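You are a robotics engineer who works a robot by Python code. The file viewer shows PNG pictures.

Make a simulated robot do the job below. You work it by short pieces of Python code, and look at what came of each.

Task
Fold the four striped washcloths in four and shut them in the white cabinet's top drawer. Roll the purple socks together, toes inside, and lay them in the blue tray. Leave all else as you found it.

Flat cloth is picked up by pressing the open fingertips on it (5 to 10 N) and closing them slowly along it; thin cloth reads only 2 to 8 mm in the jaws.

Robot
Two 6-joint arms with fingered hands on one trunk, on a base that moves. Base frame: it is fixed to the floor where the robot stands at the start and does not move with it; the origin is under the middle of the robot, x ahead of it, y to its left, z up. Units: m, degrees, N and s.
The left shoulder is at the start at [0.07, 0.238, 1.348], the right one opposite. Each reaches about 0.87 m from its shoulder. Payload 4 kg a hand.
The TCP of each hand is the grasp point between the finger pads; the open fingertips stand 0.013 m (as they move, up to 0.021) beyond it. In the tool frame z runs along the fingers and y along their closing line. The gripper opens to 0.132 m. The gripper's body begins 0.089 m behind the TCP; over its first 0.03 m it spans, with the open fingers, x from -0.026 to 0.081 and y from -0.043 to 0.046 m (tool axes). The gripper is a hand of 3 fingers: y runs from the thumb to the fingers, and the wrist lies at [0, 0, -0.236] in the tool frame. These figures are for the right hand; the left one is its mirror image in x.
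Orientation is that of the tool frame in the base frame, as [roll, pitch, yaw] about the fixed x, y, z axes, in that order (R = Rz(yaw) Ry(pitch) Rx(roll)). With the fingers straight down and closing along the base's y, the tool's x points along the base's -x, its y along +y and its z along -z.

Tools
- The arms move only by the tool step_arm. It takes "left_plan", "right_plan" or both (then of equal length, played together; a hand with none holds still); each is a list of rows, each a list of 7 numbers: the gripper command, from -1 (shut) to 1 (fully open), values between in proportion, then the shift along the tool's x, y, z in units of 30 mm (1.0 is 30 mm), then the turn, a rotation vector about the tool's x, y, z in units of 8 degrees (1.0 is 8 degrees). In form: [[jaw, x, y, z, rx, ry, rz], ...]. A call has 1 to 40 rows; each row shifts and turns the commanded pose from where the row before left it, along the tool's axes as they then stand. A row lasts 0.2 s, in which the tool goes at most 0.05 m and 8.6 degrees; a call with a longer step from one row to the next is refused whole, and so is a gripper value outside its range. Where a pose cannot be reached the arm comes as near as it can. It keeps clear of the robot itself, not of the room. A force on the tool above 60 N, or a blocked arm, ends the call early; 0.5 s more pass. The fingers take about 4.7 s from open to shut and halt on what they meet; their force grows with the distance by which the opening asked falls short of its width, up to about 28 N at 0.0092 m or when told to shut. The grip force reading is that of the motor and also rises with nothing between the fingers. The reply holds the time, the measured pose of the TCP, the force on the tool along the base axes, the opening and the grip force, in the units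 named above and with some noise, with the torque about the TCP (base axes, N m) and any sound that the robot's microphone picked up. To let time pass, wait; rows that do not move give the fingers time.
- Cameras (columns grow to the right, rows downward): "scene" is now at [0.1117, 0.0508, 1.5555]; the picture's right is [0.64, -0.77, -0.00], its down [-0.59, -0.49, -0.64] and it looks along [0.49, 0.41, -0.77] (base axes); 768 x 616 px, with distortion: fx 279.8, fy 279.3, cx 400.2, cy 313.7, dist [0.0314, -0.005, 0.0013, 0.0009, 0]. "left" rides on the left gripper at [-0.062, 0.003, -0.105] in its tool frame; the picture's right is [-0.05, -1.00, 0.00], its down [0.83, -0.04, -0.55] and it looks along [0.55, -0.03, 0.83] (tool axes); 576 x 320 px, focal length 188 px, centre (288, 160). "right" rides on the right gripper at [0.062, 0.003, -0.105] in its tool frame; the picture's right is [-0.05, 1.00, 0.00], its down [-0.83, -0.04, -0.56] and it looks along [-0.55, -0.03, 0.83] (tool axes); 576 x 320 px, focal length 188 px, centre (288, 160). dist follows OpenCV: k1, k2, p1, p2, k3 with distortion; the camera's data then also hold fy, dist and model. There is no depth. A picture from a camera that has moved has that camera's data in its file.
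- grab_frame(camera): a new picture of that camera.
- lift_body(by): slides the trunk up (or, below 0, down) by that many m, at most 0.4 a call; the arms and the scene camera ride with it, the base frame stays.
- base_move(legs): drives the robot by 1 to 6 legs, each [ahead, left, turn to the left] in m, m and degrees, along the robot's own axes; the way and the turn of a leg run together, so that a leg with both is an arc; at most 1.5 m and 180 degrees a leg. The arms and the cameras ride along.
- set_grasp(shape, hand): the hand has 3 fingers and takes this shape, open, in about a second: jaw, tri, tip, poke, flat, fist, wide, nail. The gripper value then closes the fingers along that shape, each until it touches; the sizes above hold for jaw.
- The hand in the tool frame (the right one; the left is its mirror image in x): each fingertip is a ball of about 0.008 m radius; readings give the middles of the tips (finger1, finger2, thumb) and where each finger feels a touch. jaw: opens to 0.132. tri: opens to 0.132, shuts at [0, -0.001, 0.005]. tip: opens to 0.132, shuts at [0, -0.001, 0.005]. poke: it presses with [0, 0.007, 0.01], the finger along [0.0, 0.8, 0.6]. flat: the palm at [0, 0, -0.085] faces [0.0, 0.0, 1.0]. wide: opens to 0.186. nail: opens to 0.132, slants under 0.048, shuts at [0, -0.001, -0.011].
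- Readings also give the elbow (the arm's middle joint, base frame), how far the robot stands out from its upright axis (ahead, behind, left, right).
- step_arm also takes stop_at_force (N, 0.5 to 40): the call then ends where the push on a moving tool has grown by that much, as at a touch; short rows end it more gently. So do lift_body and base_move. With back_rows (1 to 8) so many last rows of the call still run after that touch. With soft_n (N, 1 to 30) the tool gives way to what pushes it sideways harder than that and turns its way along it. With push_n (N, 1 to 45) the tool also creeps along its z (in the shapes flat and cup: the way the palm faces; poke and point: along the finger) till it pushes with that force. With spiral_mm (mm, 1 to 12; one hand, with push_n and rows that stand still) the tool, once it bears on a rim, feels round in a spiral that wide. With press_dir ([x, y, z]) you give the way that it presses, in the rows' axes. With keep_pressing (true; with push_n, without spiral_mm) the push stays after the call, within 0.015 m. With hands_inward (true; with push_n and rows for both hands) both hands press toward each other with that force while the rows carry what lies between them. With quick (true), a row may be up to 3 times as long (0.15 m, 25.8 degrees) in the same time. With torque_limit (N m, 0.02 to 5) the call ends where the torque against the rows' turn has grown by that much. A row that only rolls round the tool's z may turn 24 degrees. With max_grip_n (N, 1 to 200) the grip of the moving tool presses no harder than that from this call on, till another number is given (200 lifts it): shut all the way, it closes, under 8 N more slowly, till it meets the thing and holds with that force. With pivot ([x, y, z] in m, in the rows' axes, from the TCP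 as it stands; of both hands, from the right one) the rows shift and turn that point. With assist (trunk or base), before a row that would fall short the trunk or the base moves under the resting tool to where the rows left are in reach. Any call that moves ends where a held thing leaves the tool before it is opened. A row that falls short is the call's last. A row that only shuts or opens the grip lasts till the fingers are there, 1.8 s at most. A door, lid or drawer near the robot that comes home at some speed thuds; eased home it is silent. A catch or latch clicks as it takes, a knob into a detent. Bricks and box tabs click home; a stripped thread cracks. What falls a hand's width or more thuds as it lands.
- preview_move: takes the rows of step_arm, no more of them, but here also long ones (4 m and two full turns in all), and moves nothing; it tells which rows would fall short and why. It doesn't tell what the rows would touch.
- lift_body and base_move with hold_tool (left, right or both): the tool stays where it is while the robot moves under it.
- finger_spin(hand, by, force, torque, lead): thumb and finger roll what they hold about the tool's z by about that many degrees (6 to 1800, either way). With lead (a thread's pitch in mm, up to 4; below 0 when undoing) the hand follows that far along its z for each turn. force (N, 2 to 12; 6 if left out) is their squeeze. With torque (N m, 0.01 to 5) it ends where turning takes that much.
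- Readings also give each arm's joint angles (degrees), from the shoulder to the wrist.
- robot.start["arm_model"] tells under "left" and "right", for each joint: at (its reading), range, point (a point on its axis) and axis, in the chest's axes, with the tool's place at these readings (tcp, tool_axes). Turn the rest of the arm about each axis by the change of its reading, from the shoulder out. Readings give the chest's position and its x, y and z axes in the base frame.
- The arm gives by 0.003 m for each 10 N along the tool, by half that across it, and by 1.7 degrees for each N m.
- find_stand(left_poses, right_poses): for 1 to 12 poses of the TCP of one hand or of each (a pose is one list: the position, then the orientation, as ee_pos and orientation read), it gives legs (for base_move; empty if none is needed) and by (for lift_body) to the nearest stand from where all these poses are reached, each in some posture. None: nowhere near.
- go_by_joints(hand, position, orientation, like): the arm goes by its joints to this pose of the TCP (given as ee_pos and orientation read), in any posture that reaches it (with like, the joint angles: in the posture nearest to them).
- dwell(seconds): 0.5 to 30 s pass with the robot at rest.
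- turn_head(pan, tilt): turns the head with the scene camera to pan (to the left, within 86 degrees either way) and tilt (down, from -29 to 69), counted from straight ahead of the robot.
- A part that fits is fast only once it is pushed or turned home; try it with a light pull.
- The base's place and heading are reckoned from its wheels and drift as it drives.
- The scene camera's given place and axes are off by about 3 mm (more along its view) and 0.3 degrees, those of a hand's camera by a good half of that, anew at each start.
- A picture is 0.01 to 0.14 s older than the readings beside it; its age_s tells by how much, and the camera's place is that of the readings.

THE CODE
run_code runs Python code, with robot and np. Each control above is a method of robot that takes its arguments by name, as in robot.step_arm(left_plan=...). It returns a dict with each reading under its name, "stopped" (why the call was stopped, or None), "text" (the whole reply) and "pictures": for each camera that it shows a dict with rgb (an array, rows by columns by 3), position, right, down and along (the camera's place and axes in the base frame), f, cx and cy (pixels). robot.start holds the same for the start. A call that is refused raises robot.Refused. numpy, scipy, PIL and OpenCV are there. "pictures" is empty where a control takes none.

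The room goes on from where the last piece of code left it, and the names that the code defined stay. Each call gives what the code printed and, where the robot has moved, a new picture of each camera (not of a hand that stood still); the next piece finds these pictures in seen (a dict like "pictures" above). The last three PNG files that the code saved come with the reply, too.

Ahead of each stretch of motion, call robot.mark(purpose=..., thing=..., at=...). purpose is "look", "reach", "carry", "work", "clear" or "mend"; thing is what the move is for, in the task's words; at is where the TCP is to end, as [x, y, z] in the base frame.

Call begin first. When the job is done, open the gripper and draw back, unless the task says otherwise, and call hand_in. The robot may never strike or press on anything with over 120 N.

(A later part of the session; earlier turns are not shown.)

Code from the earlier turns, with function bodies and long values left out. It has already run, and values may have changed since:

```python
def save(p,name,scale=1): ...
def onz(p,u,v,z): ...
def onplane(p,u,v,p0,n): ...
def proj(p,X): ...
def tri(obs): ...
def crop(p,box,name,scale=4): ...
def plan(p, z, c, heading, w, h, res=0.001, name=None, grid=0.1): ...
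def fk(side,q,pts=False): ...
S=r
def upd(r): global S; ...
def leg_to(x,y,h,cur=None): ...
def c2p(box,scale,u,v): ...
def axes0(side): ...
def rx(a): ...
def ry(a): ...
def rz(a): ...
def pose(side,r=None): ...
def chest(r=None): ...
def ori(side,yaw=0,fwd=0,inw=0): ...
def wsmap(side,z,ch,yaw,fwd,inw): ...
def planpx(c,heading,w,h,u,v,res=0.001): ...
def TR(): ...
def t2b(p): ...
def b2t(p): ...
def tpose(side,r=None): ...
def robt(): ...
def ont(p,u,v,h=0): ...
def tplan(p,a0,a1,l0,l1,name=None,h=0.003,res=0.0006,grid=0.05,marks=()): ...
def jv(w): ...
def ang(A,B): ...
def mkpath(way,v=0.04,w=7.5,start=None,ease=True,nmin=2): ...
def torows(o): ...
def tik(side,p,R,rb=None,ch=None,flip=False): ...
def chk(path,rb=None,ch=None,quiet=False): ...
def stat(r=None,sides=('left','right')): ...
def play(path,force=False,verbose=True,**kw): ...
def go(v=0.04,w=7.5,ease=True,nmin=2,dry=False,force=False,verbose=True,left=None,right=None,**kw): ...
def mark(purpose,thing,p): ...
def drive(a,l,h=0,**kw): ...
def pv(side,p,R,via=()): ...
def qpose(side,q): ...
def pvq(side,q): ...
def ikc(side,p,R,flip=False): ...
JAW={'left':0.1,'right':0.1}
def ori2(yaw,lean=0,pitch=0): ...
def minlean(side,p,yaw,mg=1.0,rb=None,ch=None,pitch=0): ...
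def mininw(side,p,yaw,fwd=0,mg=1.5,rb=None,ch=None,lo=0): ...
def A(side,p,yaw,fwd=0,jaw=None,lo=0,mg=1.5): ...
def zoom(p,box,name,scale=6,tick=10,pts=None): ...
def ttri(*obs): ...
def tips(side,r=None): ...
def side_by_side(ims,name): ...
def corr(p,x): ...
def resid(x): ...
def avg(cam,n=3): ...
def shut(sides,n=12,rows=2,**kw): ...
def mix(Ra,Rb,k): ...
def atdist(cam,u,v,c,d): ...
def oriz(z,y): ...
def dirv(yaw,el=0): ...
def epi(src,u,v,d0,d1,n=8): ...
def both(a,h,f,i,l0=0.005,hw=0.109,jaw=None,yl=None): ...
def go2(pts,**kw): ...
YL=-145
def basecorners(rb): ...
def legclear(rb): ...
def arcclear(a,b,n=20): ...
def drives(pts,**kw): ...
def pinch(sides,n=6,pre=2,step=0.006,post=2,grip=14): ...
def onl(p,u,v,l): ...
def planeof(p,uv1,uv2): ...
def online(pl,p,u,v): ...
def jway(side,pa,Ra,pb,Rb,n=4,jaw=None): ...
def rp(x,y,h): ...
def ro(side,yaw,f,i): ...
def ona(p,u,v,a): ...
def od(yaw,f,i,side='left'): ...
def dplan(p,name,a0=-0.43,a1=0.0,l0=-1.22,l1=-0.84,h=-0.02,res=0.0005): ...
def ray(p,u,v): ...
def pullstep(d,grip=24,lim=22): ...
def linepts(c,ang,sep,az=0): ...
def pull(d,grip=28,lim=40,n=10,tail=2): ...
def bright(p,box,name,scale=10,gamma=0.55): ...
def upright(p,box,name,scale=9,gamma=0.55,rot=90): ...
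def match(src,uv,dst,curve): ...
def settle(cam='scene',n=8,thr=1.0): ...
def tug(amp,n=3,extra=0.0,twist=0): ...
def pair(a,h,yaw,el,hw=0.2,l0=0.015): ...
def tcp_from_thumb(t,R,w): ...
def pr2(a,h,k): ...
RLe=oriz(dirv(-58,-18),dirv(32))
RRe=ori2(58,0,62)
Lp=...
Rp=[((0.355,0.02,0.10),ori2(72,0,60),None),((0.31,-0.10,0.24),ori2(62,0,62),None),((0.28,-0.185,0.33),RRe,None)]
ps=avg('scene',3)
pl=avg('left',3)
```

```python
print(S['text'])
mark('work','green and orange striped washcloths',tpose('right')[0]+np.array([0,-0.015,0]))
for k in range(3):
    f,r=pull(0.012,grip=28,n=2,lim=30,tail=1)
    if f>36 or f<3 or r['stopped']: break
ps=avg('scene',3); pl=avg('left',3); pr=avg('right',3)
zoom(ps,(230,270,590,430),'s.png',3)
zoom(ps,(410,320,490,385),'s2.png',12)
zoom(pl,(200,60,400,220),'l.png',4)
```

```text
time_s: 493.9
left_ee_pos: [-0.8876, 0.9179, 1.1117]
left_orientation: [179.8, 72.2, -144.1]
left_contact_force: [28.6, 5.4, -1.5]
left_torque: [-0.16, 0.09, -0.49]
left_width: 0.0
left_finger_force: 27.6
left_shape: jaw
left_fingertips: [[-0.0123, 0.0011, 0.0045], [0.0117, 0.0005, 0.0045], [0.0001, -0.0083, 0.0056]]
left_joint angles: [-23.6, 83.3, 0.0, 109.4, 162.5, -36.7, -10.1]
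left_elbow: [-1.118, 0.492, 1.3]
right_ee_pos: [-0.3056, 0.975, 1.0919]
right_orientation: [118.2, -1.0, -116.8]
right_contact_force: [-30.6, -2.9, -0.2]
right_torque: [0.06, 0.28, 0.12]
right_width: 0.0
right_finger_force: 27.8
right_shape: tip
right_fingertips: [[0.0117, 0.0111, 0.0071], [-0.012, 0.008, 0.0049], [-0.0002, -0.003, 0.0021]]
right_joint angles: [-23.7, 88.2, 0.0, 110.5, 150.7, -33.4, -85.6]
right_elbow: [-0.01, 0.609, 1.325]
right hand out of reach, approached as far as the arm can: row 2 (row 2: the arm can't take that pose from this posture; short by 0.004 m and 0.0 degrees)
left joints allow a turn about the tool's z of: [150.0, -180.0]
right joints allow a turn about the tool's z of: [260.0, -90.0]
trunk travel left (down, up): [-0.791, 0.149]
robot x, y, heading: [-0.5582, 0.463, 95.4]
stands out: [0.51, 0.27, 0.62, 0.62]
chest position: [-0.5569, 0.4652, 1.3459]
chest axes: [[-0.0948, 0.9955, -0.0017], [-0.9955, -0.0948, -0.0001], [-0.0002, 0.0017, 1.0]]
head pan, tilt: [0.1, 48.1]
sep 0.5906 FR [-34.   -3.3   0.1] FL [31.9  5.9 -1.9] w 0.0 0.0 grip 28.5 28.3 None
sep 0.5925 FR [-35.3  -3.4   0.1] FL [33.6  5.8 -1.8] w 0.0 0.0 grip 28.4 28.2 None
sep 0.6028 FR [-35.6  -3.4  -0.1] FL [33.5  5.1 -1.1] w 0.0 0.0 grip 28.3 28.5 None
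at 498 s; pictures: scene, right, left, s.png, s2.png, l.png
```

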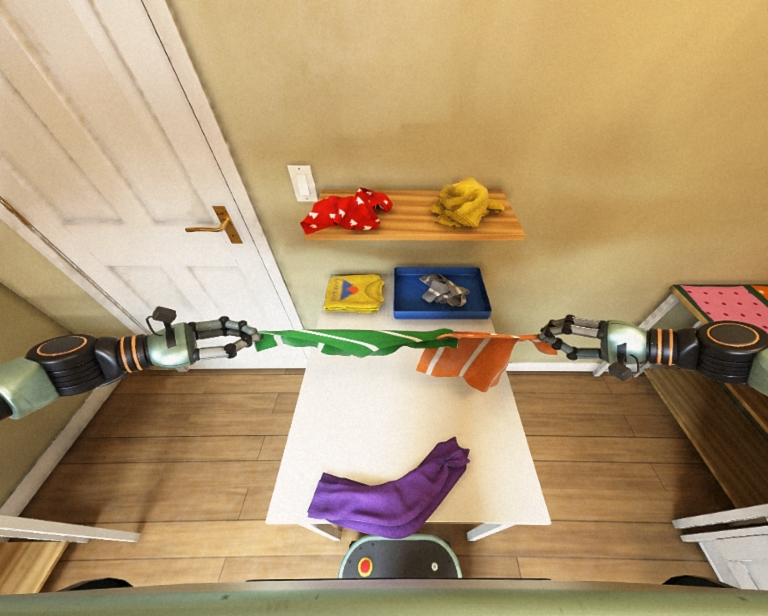

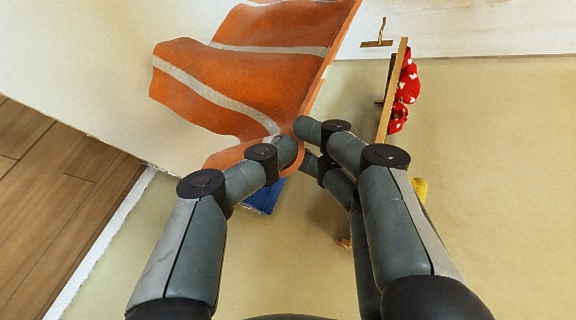

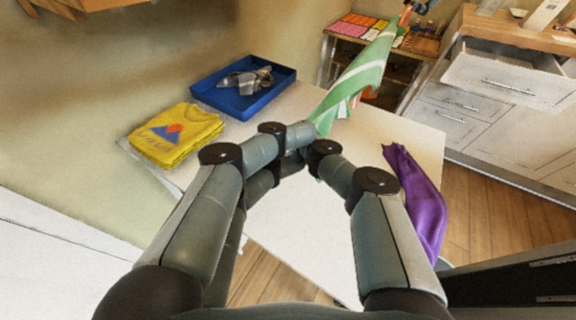

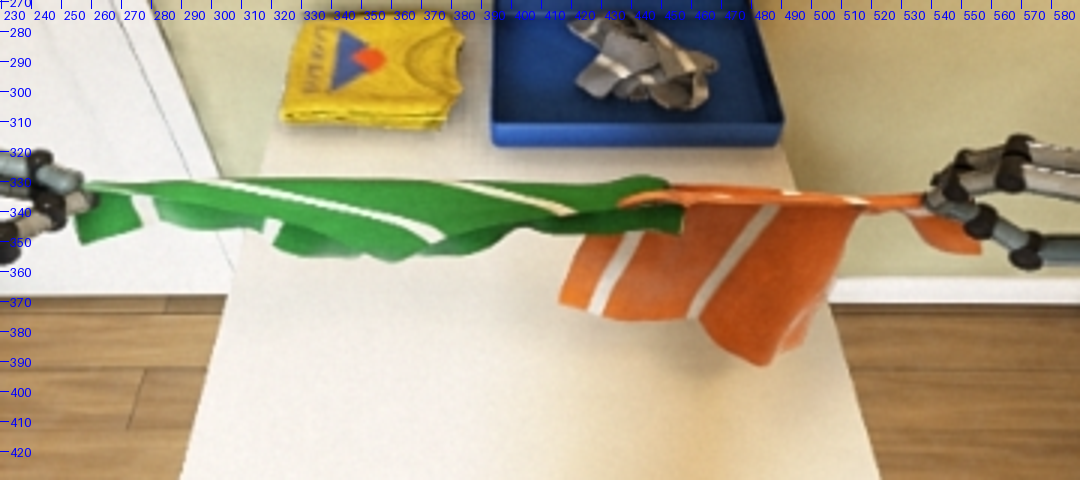

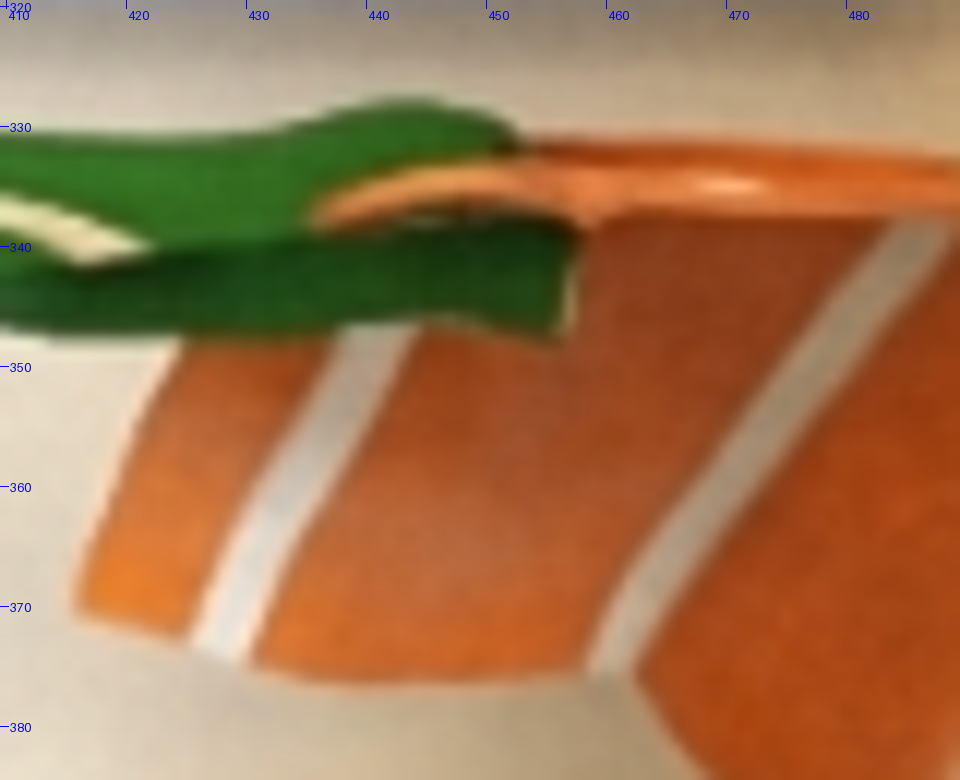

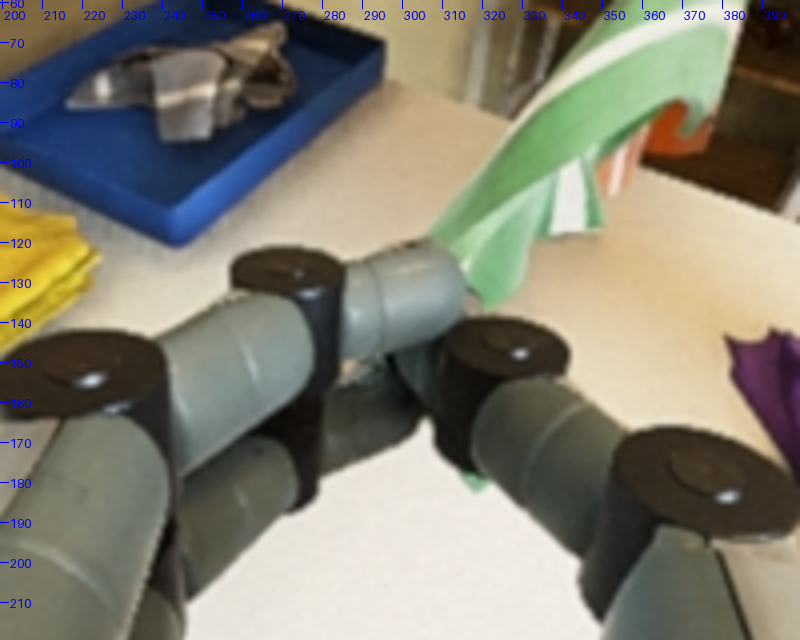

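```python
RLe=oriz(dirv(-58,-18),dirv(32)); RRe=ori2(58,0,62)
mark('carry','green and orange striped washcloths',(0.28,0.2,0.35))
go(left=[((0.28,0.215,0.36),RLe,None)],right=[((0.28,-0.21,0.30),RRe,None)],v=0.02,max_grip_n=24)
settle()
ps=avg('scene',4); pl=avg('left',4); pr=avg('right',3)
zoom(ps,(280,290,540,430),'s.png',4)
zoom(pl,(200,60,400,240),'l.png',5)
print(S['left_fingertips'],S['left_width'])
```

```text
left rows 8 min margin 11.2 at row 1 [-19.  78.   0. 108. 153. -40.  -2.] end q [ -7.  58.   0. 122. 106. -41.  40.] max joint step 9 min elbow h 0.39
right rows 8 min margin 26.7 at row 8 [ -8.  56.   0. 117.  98. -50. -49.] end q [ -8.  56.   0. 117.  98. -50. -49.] max joint step 7 min elbow h 0.38
left err mm [ 6.4 15.7 -1.1] deg 1.2
right err mm [  7.4 -15.1  -2.2] deg 1.2
left p [0.2864 0.2307 0.3589] F [2.1 2.2 0.1] w 0.0 grip 3.0 tip h [0.3627 0.3397 0.3508]
right p [ 0.2874 -0.2251  0.2978] F [ 0.1 -0.8 -1.7] w 0.0 grip 24.1 tip h [0.2928 0.295  0.2863]
t 500.7 chest 1.346 stopped None ["left joints allow a turn about the tool's z of: [200.0, -130.0]", "right joints allow a turn about the tool's z of: [220.0, -120.0]"]
diff 34; diff 3; [[-0.0121, -0.0073, -0.0009], [0.0116, -0.0037, 0.0007], [0.0004, 0.0053, -0.0008]] 0.0
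at 503 s; pictures: scene, right, left, s.png, l.png
```

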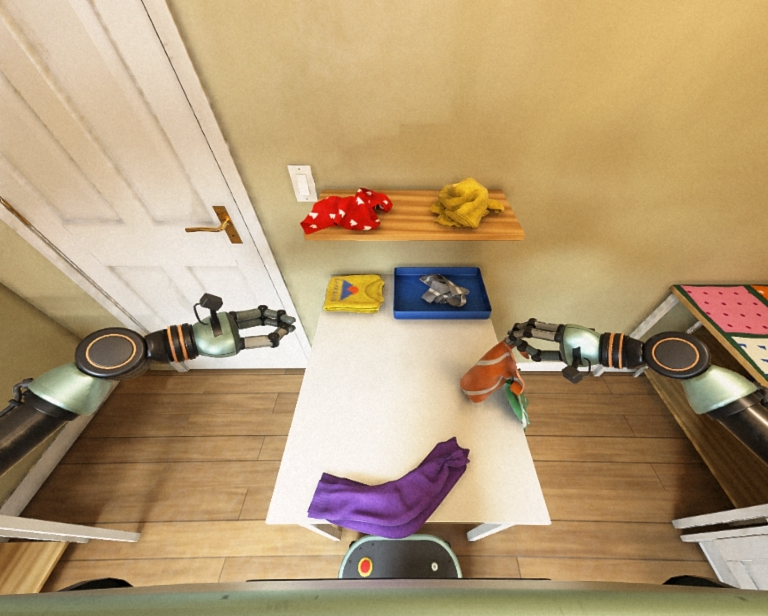

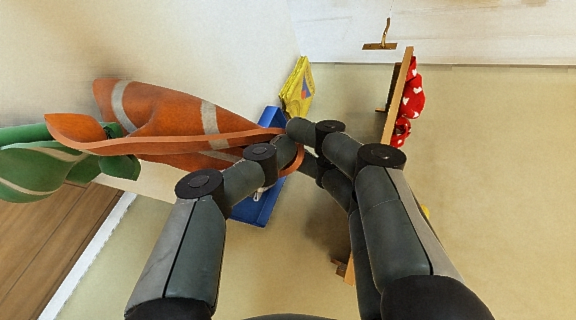

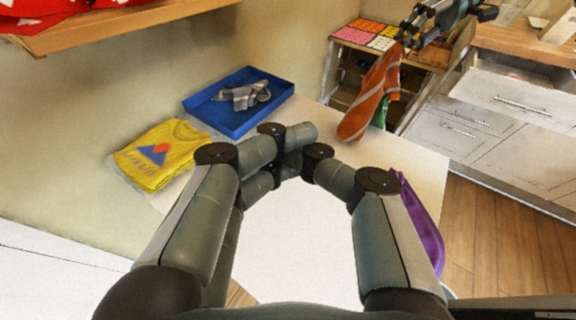

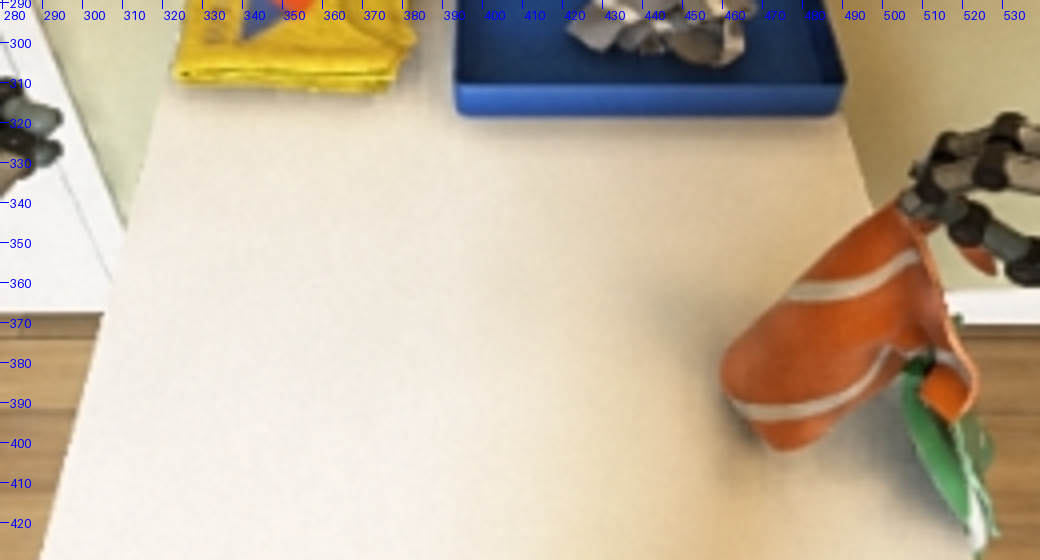

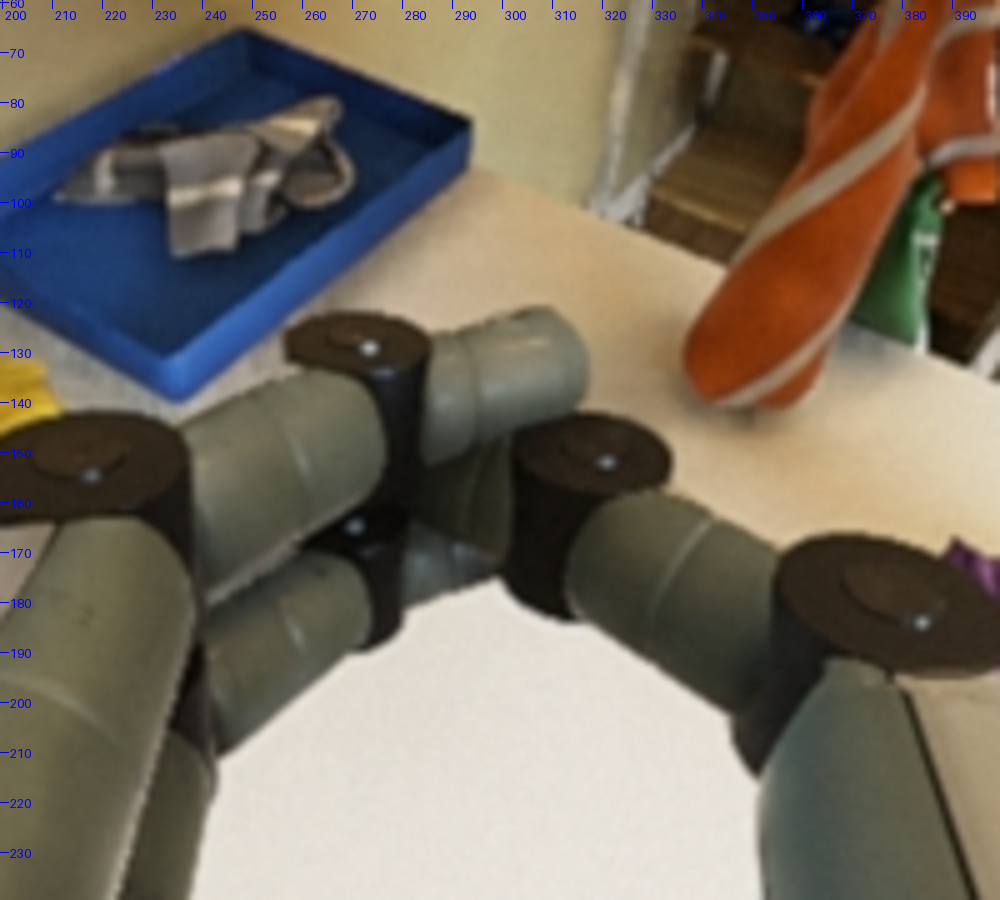

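```python
import inspect
p=avg('scene',3); save(p,'s.png',1.5)
pl=avg('left',3); save(pl,'l.png',1.5)
pr=avg('right',3); save(pr,'r.png',1.5)
print(tpose('left')); print(tpose('right')); print(robt())
```

```text
(array([0.2864, 0.2307, 0.3589]), array([[-0.1692,  0.8368,  0.5208],
       [ 0.2586,  0.5476, -0.7958],
       [-0.9511,  0.    , -0.309 ]]))
(array([ 0.2874, -0.2251,  0.2978]), array([[-0.8387,  0.2556,  0.481 ],
       [ 0.5446,  0.4048,  0.7345],
       [-0.007 ,  0.878 , -0.4787]]))
[-0.2045  0.0183  0.1   ]
at 503 s; pictures: s.png, l.png, r.png
```

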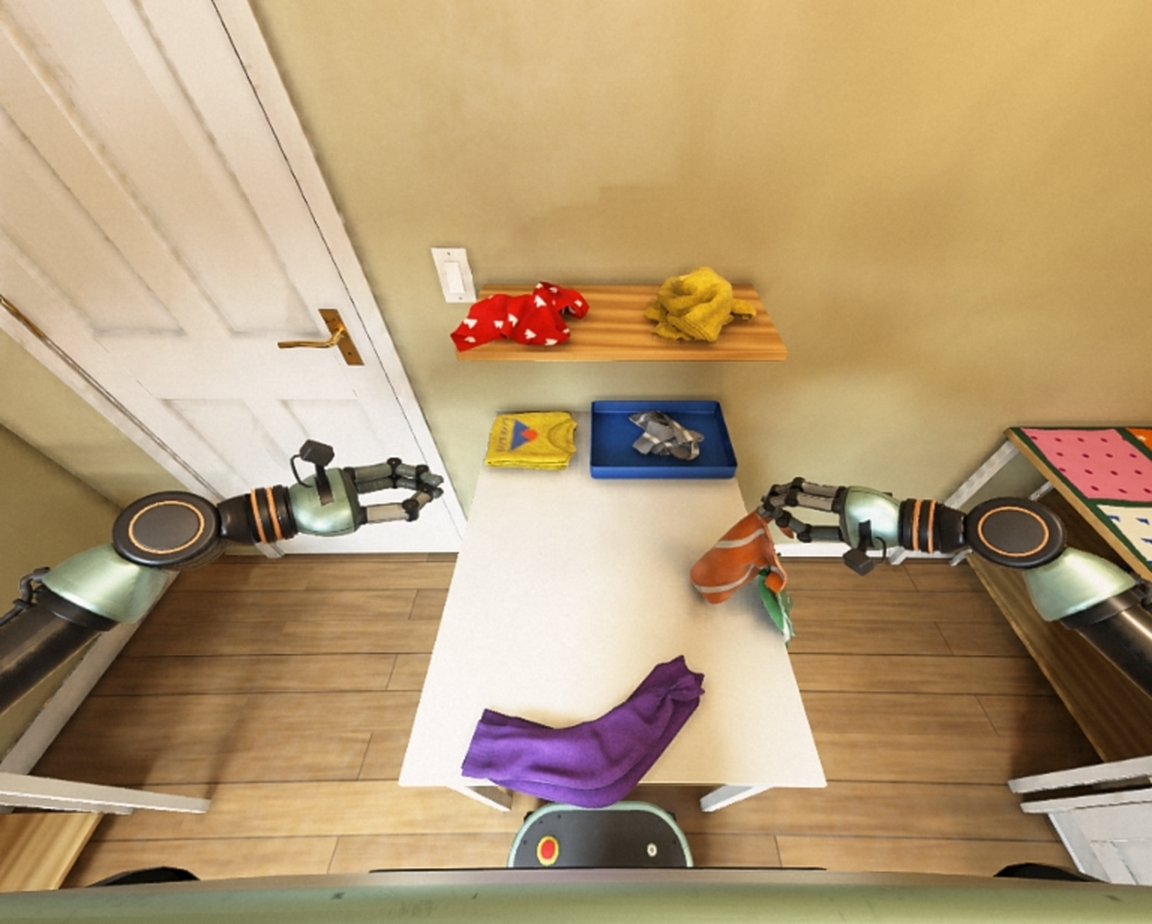

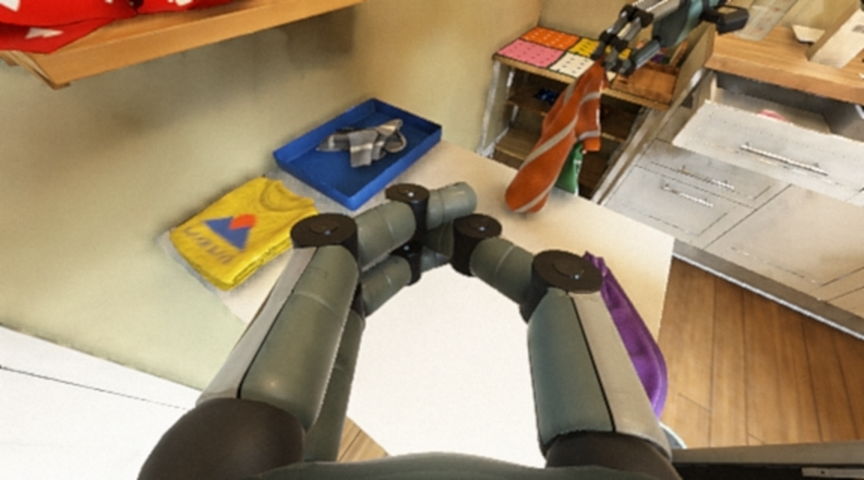

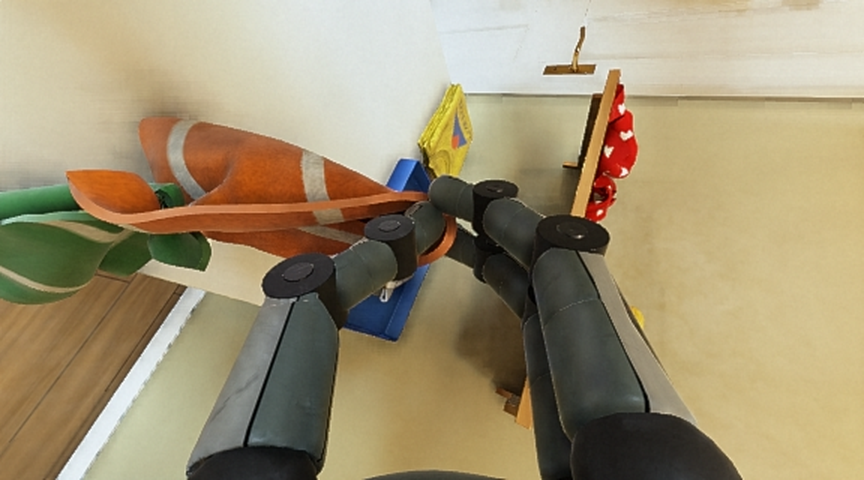

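```python
np.set_printoptions(precision=3,suppress=True)
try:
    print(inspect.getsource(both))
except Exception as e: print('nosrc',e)
print('YL',YL)
print(both(0.3,0.2,15,30))
print(both(0.3,0.2,15,30,yl=0))
for s in ['left','right']:
    print(s,'ori(0,0,0)\n',ori(s,0,0,0)); print('ori(90,0,0)\n',ori(s,90,0,0)); print('ori(90,20,30)\n',ori(s,90,20,30))
print('ori2(58,0,62)\n',ori2(58,0,62)); print('ori2(0,20,0)\n',ori2(0,20,0)); print('od\n',od(-145,15,30))
print(JAW)
print({k:(type(v).__name__) for k,v in S.items()})
print(S['text'])
import dis
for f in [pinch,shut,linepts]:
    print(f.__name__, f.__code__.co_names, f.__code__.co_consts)
```

```text
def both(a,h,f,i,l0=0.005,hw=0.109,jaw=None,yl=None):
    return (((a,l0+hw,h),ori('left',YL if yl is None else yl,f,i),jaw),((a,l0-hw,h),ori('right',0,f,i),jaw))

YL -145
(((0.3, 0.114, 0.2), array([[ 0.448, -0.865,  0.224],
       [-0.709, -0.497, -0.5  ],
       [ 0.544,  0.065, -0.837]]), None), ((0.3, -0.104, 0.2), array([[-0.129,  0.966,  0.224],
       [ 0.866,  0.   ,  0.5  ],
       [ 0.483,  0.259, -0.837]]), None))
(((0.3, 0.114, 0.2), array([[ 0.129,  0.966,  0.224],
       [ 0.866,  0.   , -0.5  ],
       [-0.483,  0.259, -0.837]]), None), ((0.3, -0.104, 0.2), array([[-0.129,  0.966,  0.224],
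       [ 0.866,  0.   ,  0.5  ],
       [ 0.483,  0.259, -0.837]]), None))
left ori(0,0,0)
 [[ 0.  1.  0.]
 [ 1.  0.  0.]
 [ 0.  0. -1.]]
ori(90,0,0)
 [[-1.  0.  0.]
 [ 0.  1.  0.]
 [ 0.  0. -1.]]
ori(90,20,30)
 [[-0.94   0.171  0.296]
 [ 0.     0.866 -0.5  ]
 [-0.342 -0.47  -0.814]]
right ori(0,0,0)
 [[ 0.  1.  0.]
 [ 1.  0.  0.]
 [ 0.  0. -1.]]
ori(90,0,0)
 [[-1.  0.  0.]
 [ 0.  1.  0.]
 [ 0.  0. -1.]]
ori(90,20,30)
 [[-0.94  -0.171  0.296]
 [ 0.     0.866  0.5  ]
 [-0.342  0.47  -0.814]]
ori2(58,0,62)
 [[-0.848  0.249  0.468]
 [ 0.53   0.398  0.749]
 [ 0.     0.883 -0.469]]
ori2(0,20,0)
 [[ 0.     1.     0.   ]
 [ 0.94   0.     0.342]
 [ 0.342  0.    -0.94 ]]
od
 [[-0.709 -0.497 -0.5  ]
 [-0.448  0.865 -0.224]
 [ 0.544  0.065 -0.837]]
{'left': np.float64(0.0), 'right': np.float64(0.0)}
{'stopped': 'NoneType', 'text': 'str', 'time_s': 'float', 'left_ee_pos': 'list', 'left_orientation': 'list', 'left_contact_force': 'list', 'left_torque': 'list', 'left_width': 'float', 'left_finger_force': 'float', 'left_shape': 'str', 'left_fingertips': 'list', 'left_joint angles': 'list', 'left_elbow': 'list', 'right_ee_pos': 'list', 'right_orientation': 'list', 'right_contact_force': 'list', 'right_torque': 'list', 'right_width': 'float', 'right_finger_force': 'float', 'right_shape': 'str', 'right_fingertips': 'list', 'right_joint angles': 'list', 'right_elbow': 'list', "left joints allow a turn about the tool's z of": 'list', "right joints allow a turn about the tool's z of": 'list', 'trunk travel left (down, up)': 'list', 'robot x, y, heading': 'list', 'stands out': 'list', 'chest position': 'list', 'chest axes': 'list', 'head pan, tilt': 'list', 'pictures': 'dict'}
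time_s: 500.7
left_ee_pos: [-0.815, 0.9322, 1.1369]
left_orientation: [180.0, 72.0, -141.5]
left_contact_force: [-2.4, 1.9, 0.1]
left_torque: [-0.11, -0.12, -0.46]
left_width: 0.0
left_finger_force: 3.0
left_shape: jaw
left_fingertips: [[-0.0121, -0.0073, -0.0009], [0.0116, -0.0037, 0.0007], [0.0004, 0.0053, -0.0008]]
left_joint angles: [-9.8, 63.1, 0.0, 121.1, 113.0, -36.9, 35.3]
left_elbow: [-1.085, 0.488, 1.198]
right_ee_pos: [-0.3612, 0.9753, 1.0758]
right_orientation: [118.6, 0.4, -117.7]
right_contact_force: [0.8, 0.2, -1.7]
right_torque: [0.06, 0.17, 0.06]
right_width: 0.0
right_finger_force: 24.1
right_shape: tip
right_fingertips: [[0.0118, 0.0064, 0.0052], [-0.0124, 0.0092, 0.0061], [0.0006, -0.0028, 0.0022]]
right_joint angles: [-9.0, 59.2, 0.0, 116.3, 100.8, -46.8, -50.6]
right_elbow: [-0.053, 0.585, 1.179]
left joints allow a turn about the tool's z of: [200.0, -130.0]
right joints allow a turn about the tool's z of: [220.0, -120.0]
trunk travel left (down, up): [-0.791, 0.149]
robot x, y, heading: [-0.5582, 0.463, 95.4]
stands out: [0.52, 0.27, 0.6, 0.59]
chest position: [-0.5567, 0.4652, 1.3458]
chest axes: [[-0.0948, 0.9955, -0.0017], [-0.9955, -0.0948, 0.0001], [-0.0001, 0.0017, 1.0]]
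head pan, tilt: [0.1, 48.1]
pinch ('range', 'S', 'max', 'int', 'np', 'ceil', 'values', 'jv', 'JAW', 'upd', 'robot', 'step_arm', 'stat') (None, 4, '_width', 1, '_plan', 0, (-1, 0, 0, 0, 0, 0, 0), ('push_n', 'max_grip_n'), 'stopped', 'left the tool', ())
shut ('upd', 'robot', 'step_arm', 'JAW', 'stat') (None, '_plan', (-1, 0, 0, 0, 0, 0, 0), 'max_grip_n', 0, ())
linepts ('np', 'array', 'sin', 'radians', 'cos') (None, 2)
at 503 s; pictures: none, as the robot has not moved
```

```python
for p,R in [((0.30,-0.03,0.74),ori2(58,0,70)),((0.30,-0.03,0.74),ori2(58,0,85)),((0.30,-0.03,0.78),ori2(58,0,85)),((0.30,-0.03,0.78),ori2(30,0,85)),((0.30,-0.03,0.78),ori2(90,0,85)),((0.29,-0.2,0.52),ori2(58,0,70))]:
    print(p,tik('right',p,R))
for yaw in (-90,-70,-50,-30):
  for el in (20,35,50):
    for sg in (1,-1):
        R=oriz(dirv(yaw,el),dirv(yaw+90*sg))
        q,m,e=tik('left',(0.30,0.0,0.30),R)
        print(yaw,el,sg,np.round(q),np.round(m,1),np.round(e,2))
```

```text
(0.3, -0.03, 0.74) (array([  73.034,   -0.522,    0.   ,  111.695,   58.945, -112.625,    4.227]), np.float64(2.375007323512989), array([ 0.179, -0.217,  0.504]))
(0.3, -0.03, 0.74) (array([ 61.858,   2.856,   0.   , 120.777,  60.652, -95.138,   2.993]), np.float64(19.862083757460255), array([ 0.16 , -0.236,  0.444]))
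(0.3, -0.03, 0.78) (array([ 69.332,   2.51 ,   0.   , 115.775,  60.713, -96.756,   4.921]), np.float64(18.243816647005175), array([ 0.174, -0.234,  0.484]))
(0.3, -0.03, 0.78) (array([  69.219,  -28.278,    0.   ,  127.122,    2.522, -114.092,   -8.896]), np.float64(-6.134385601080588), array([ 0.138, -0.068,  0.497]))
(0.3, -0.03, 0.78) (array([ 73.724,   7.272,   0.   ,  88.814,  95.672, -94.889, -17.519]), np.float64(20.110616874914527), array([ 0.177, -0.261,  0.508]))
(0.29, -0.2, 0.52) (array([ 10.718,  81.355,   0.   , 123.738, 123.778, -40.852, -36.299]), np.float64(20.262173621161523), array([-0.097, -0.538,  0.527]))
-90 20 1 [ 17.  -4.   0.  68. 106. -90.  -5.] 5.8 [-0.01  0.23  0.27]
-90 20 -1 [ 17.  -4.   0.  68. 106. -90. 175.] -3.4 [-0.01  0.23  0.27]
-90 35 1 [ 21.  -7.   0.  52. 118. -96. -16.] 4.2 [0.01 0.22 0.28]
-90 35 -1 [ 21.  -7.   0.  52. 118. -96. 164.] 4.2 [0.01 0.22 0.28]
-90 50 1 [  33.  -10.    0.   23.  128. -109.  -30.] 3.1 [0.06 0.2  0.32]
-90 50 -1 [  33.  -10.    0.   23.  128. -109.  150.] 3.1 [0.06 0.2  0.32]
-70 20 1 [  3.  -7.   0.  86. 104. -71.  -8.] 2.0 [-0.09  0.21  0.25]
-70 20 -1 [  3.  -7.   0.  86. 104. -71. 172.] -0.1 [-0.09  0.21  0.25]
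-70 35 1 [  7.  -9.   0.  71. 120. -79. -23.] -0.1 [-0.07  0.2   0.26]
-70 35 -1 [  7.  -9.   0.  71. 120. -79. 157.] -0.1 [-0.07  0.2   0.26]
-70 50 1 [ 15. -12.   0.  50. 133. -92. -36.] -2.5 [-0.02  0.19  0.27]
-70 50 -1 [ 15. -12.   0.  50. 133. -92. 144.] -2.5 [-0.02  0.19  0.27]
-50 20 1 [ -9. -16.   0.  97. 100. -56. -17.] -6.7 [-0.16  0.17  0.26]
-50 20 -1 [ -9. -16.   0.  97. 100. -56. 163.] -6.7 [-0.16  0.17  0.26]
-50 35 1 [ -4. -16.   0.  81. 122. -65. -37.] -6.3 [-0.13  0.17  0.26]
-50 35 -1 [ -4. -16.   0.  81. 122. -65. 143.] -6.3 [-0.13  0.17  0.26]
-50 50 1 [  6. -16.   0.  60. 137. -81. -52.] -6.8 [-0.07  0.17  0.27]
-50 50 -1 [  6. -16.   0.  60. 137. -81. 128.] -6.8 [-0.07  0.17  0.27]
-30 20 1 [-19. -30.   0. 101. 101. -46. -37.] -20.7 [-0.2   0.09  0.3 ]
-30 20 -1 [-19. -30.   0. 101. 101. -46. 143.] -20.7 [-0.2   0.09  0.3 ]
-30 35 1 [-11. -25.   0.  85. 128. -57. -58.] -15.4 [-0.16  0.12  0.28]
-30 35 -1 [-11. -25.   0.  85. 128. -57. 122.] -15.4 [-0.16  0.12  0.28]
-30 50 1 [  1. -22.   0.  64. 143. -76. -71.] -12.3 [-0.1   0.14  0.27]
-30 50 -1 [  1. -22.   0.  64. 143. -76. 109.] -12.3 [-0.1   0.14  0.27]
at 503 s; pictures: none, as the robot has not moved
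```

```python
RL=oriz(dirv(-82,15),dirv(8))
Lw=[((0.285,0.24,0.31),mix(tpose('left')[1],RL,0.4),0.015),((0.28,0.24,0.25),RL,0.04)]
Rw=[((0.29,-0.195,0.53),ori2(62,0,72),None),((0.30,0.03,0.76),ori2(80,0,85),None)]
go(left=Lw,right=Rw,v=0.035,dry=True)
mark('mend','green and orange striped washcloths',(0.30,0.03,0.76))
r=go(left=Lw,right=Rw,v=0.035,max_grip_n=20)
stat()
settle()
p=avg('scene',3); save(p,'s.png',1.5)
pl=avg('left',3); save(pl,'l.png',1.5)
pr=avg('right',3); save(pr,'r.png',1.5)
```

```text
left rows 18 min margin 17.1 at row 18 [ 13.  25.   0.  60. 128. -98. -13.] end q [ 13.  25.   0.  60. 128. -98. -13.] max joint step 5 min elbow h 0.29
right rows 18 min margin 18.2 at row 18 [ 68.  -4.   0. 101.  76. -94. -11.] end q [ 68.  -4.   0. 101.  76. -94. -11.] max joint step 8 min elbow h 0.39
left rows 18 min margin 17.1 at row 18 [ 13.  25.   0.  60. 128. -98. -13.] end q [ 13.  25.   0.  60. 128. -98. -13.] max joint step 5 min elbow h 0.29
right rows 18 min margin 18.2 at row 18 [ 68.  -4.   0. 101.  76. -94. -11.] end q [ 68.  -4.   0. 101.  76. -94. -11.] max joint step 8 min elbow h 0.39
left err mm [ 4.8 -2.  79. ] deg 31.6
right err mm [ -10.4 -246.1 -345.9] deg 28.2
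left p [0.285 0.238 0.329] F [ 2.7  2.3 -0.2] w 0.0176 grip 0.0 tip h [0.331 0.307 0.321]
right p [ 0.29  -0.216  0.414] F [ 0.3 -0.7 -1.9] w 0.0 grip 19.9 tip h [0.41  0.412 0.402]
t 504.4 chest 1.346 stopped None ["right hand out of reach, approached as far as the arm can: row 5 (row 5: the arm can't take that pose from this posture; short by 0.033 m and 2.0 degrees)", "left joints allow a turn about the tool's z of: [180.0, -150.0]", "right joints allow a turn about the tool's z of: [250.0, -110.0]"]
left p [0.285 0.238 0.329] F [ 2.7  2.3 -0.2] w 0.0176 grip 0.0 tip h [0.331 0.307 0.321]
right p [ 0.29  -0.216  0.414] F [ 0.3 -0.7 -1.9] w 0.0 grip 19.9 tip h [0.41  0.412 0.402]
t 504.4 chest 1.346 stopped None ["right hand out of reach, approached as far as the arm can: row 5 (row 5: the arm can't take that pose from this posture; short by 0.033 m and 2.0 degrees)", "left joints allow a turn about the tool's z of: [180.0, -150.0]", "right joints allow a turn about the tool's z of: [250.0, -110.0]"]
diff 938; diff 734; diff 428; diff 381; diff 201; diff 104; diff 92; diff 1;
at 509 s; pictures: scene, right, left, s.png, l.png, r.png
```

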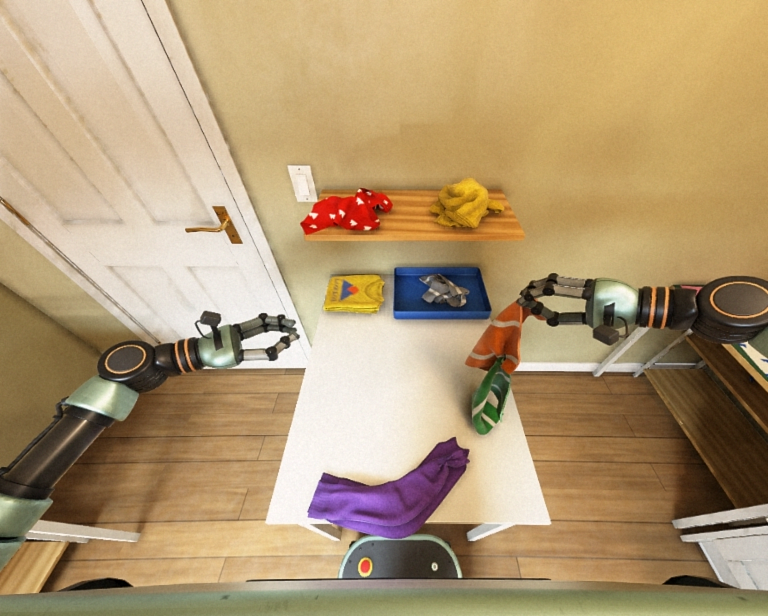

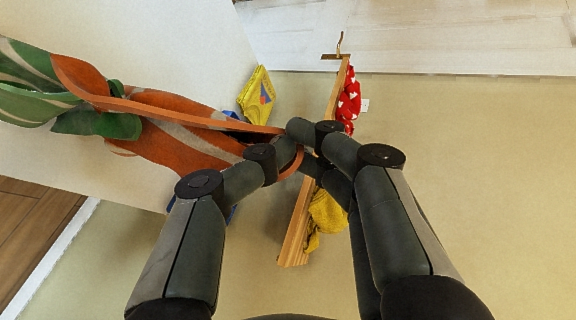

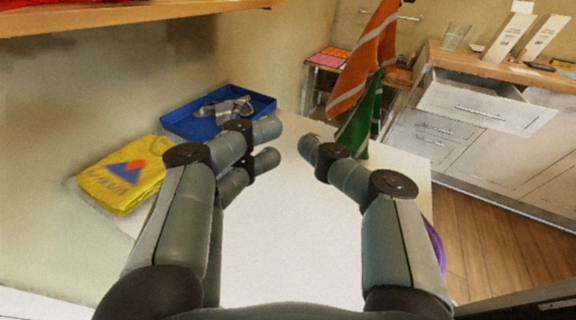

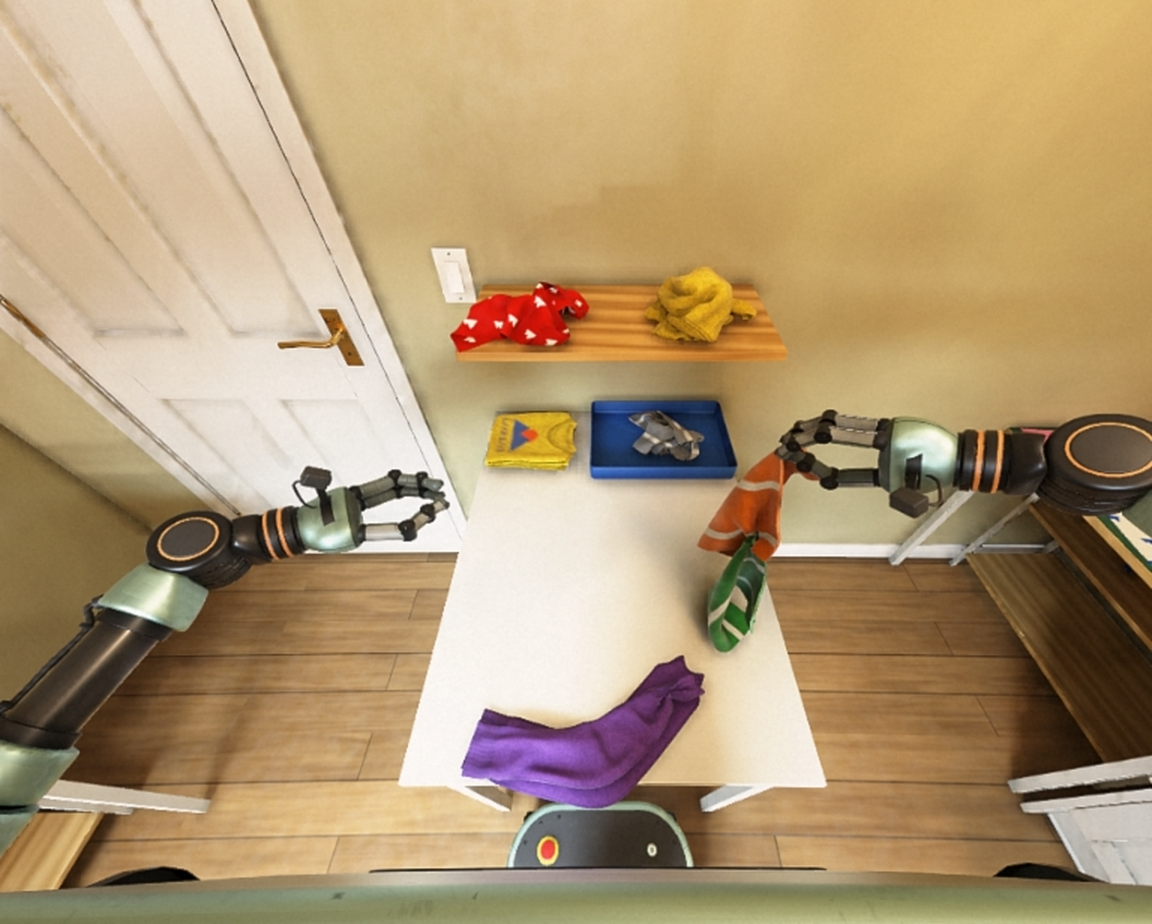

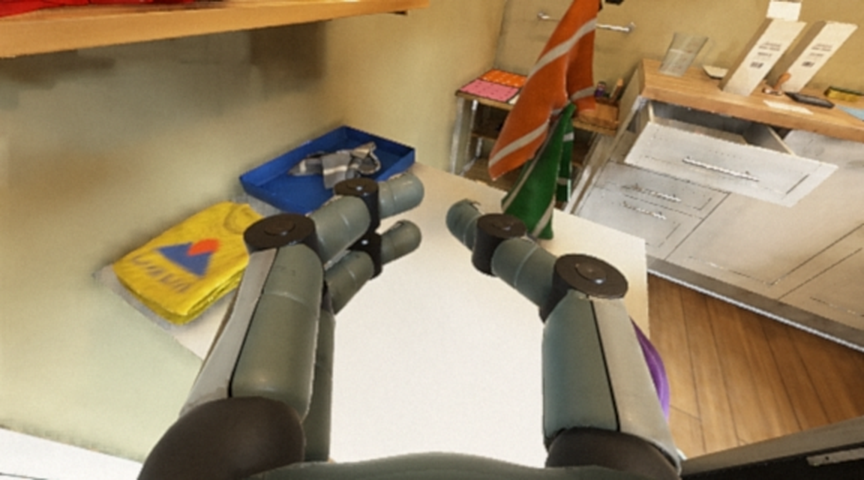

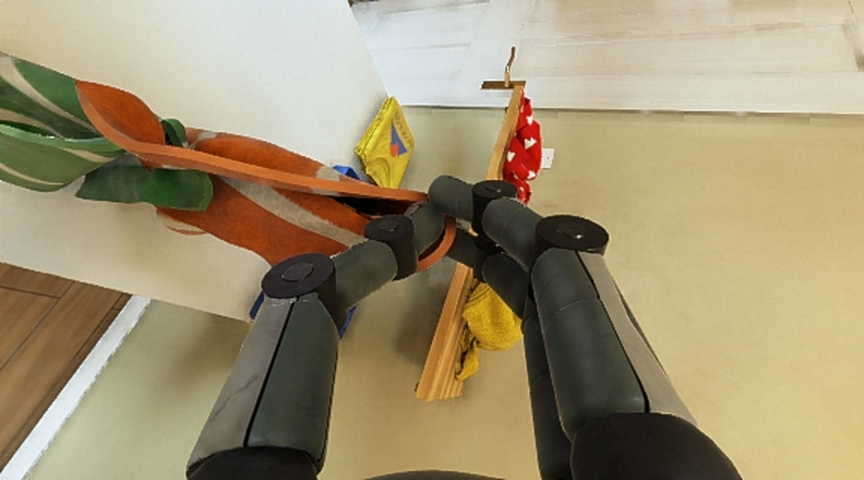

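```python
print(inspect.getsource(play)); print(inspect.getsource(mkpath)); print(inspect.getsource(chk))
Rw=[((0.31,-0.10,0.45),ori2(62,0,72),None),((0.32,0.0,0.58),ori2(72,0,80),None),((0.30,0.03,0.76),ori2(80,0,85),None)]
path=go(right=Rw,v=0.035,dry=True)
print(type(path))
```

```text
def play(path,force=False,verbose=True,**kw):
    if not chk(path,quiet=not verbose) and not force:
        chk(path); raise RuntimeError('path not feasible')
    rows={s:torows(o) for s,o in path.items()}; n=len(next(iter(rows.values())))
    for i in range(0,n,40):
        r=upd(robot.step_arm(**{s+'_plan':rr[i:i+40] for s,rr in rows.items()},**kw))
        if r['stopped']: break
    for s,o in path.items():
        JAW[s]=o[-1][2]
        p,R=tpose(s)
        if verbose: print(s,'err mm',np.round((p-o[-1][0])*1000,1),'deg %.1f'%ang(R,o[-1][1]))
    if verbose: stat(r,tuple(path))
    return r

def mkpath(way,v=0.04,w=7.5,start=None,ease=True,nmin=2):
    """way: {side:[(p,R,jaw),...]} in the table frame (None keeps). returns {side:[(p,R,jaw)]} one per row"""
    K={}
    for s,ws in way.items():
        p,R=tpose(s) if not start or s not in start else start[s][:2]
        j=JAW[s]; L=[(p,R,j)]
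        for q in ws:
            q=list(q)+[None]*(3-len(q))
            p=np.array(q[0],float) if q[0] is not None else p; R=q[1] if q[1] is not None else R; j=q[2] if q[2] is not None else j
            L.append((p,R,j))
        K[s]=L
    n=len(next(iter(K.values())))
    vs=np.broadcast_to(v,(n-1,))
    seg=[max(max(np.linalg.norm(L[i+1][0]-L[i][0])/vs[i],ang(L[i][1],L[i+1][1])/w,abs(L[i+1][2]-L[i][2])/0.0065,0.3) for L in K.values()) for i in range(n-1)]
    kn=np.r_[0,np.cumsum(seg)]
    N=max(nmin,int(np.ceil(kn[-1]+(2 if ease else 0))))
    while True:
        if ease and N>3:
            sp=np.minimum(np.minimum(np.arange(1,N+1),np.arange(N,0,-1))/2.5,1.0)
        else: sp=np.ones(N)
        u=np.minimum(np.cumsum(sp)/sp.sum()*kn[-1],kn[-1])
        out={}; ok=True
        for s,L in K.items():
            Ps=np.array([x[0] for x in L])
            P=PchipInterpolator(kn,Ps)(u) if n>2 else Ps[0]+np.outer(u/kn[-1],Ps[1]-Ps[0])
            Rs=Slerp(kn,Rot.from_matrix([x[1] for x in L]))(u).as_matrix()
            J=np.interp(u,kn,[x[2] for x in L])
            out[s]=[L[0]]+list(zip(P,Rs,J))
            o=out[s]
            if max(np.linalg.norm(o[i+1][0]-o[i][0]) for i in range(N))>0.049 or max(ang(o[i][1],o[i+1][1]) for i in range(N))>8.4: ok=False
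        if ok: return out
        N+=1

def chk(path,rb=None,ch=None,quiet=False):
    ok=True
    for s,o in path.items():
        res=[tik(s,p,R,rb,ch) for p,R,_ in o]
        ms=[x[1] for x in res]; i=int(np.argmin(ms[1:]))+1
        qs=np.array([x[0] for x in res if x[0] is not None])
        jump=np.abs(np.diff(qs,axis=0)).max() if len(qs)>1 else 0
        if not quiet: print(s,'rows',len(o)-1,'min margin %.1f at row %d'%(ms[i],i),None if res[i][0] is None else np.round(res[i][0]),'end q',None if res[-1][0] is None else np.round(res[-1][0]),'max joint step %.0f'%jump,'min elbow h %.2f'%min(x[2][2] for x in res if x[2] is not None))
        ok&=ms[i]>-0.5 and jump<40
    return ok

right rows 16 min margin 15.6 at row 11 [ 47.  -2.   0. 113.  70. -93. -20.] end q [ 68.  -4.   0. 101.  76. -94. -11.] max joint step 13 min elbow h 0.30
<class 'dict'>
at 509 s; pictures: none, as the robot has not moved
```

```python
def prev(path):
    rows={s:torows(o) for s,o in path.items()}
    r=robot.preview_move(**{s+'_plan':rr[:40] for s,rr in rows.items()})
    return r['text'] if isinstance(r,dict) else r
RL=oriz(dirv(-82,15),dirv(8))
Lw=[((0.285,0.24,0.30),mix(tpose('left')[1],RL,0.35),0.025),((0.28,0.24,0.27),mix(tpose('left')[1],RL,0.7),0.033),((0.28,0.24,0.25),RL,0.04)]
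path=go(left=Lw,right=Rw,v=0.03,dry=True)
print(prev(path))
```

```text
left rows 18 min margin 17.1 at row 18 [ 13.  25.   0.  60. 128. -98. -13.] end q [ 13.  25.   0.  60. 128. -98. -13.] max joint step 4 min elbow h 0.29
right rows 18 min margin 15.6 at row 13 [ 49.  -2.   0. 112.  71. -94. -18.] end q [ 68.  -4.   0. 101.  76. -94. -11.] max joint step 12 min elbow h 0.30
every row is in reach
left fingertips at the last pose, as now bent (base frame): [[-0.825, 0.938, 1.041], [-0.819, 0.94, 1.018], [-0.817, 0.913, 1.029]]
right fingertips at the last pose, as now bent (base frame): [[-0.623, 0.952, 1.545], [-0.621, 0.976, 1.546], [-0.618, 0.964, 1.535]]
at 509 s; pictures: scene
```

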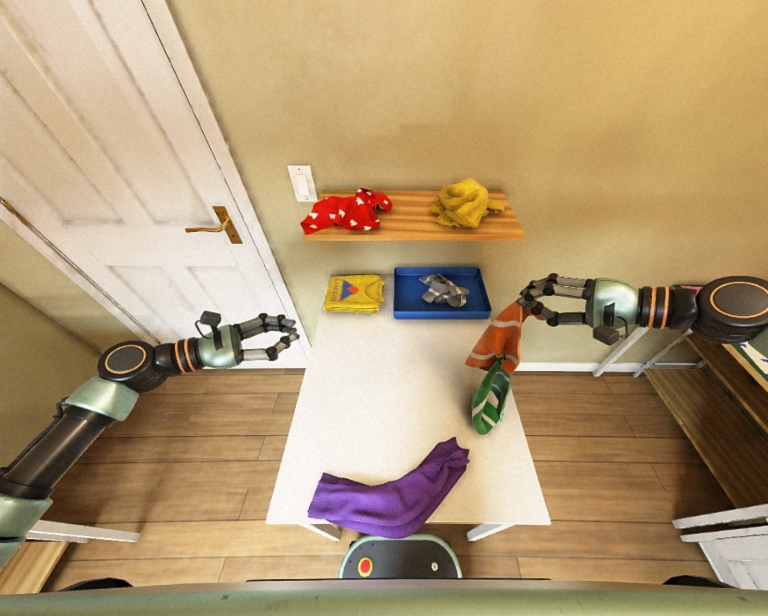

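```python
mark('reach','green striped washcloth',(0.28,0.24,0.25))
r=play(path)
settle(n=14)
p=avg('scene',3); save(p,'s.png',1.5)
pl=avg('left',3); save(pl,'l.png',2)
pr=avg('right',3); save(pr,'r.png',1.5)
```

```text
left rows 18 min margin 17.1 at row 18 [ 13.  25.   0.  60. 128. -98. -13.] end q [ 13.  25.   0.  60. 128. -98. -13.] max joint step 4 min elbow h 0.29
right rows 18 min margin 15.6 at row 13 [ 49.  -2.   0. 112.  71. -94. -18.] end q [ 68.  -4.   0. 101.  76. -94. -11.] max joint step 12 min elbow h 0.30
left err mm [ 0.8  0.3 -0.1] deg 0.2
right err mm [-1.3 -0.5  0.4] deg 0.2
left p [0.281 0.24  0.25 ] F [ 3.1  2.8 -1.8] w 0.0384 grip 0.1 tip h [0.255 0.231 0.243]
right p [0.299 0.03  0.76 ] F [ 0.9 -0.6 -2.4] w 0.0 grip 19.8 tip h [0.759 0.761 0.748]
t 513.3 chest 1.345 stopped None ["left joints allow a turn about the tool's z of: [160.0, -180.0]", "right joints allow a turn about the tool's z of: [180.0, -160.0]"]
diff 365; diff 241; diff 0;
at 514 s; pictures: scene, right, left, s.png, l.png, r.png
```

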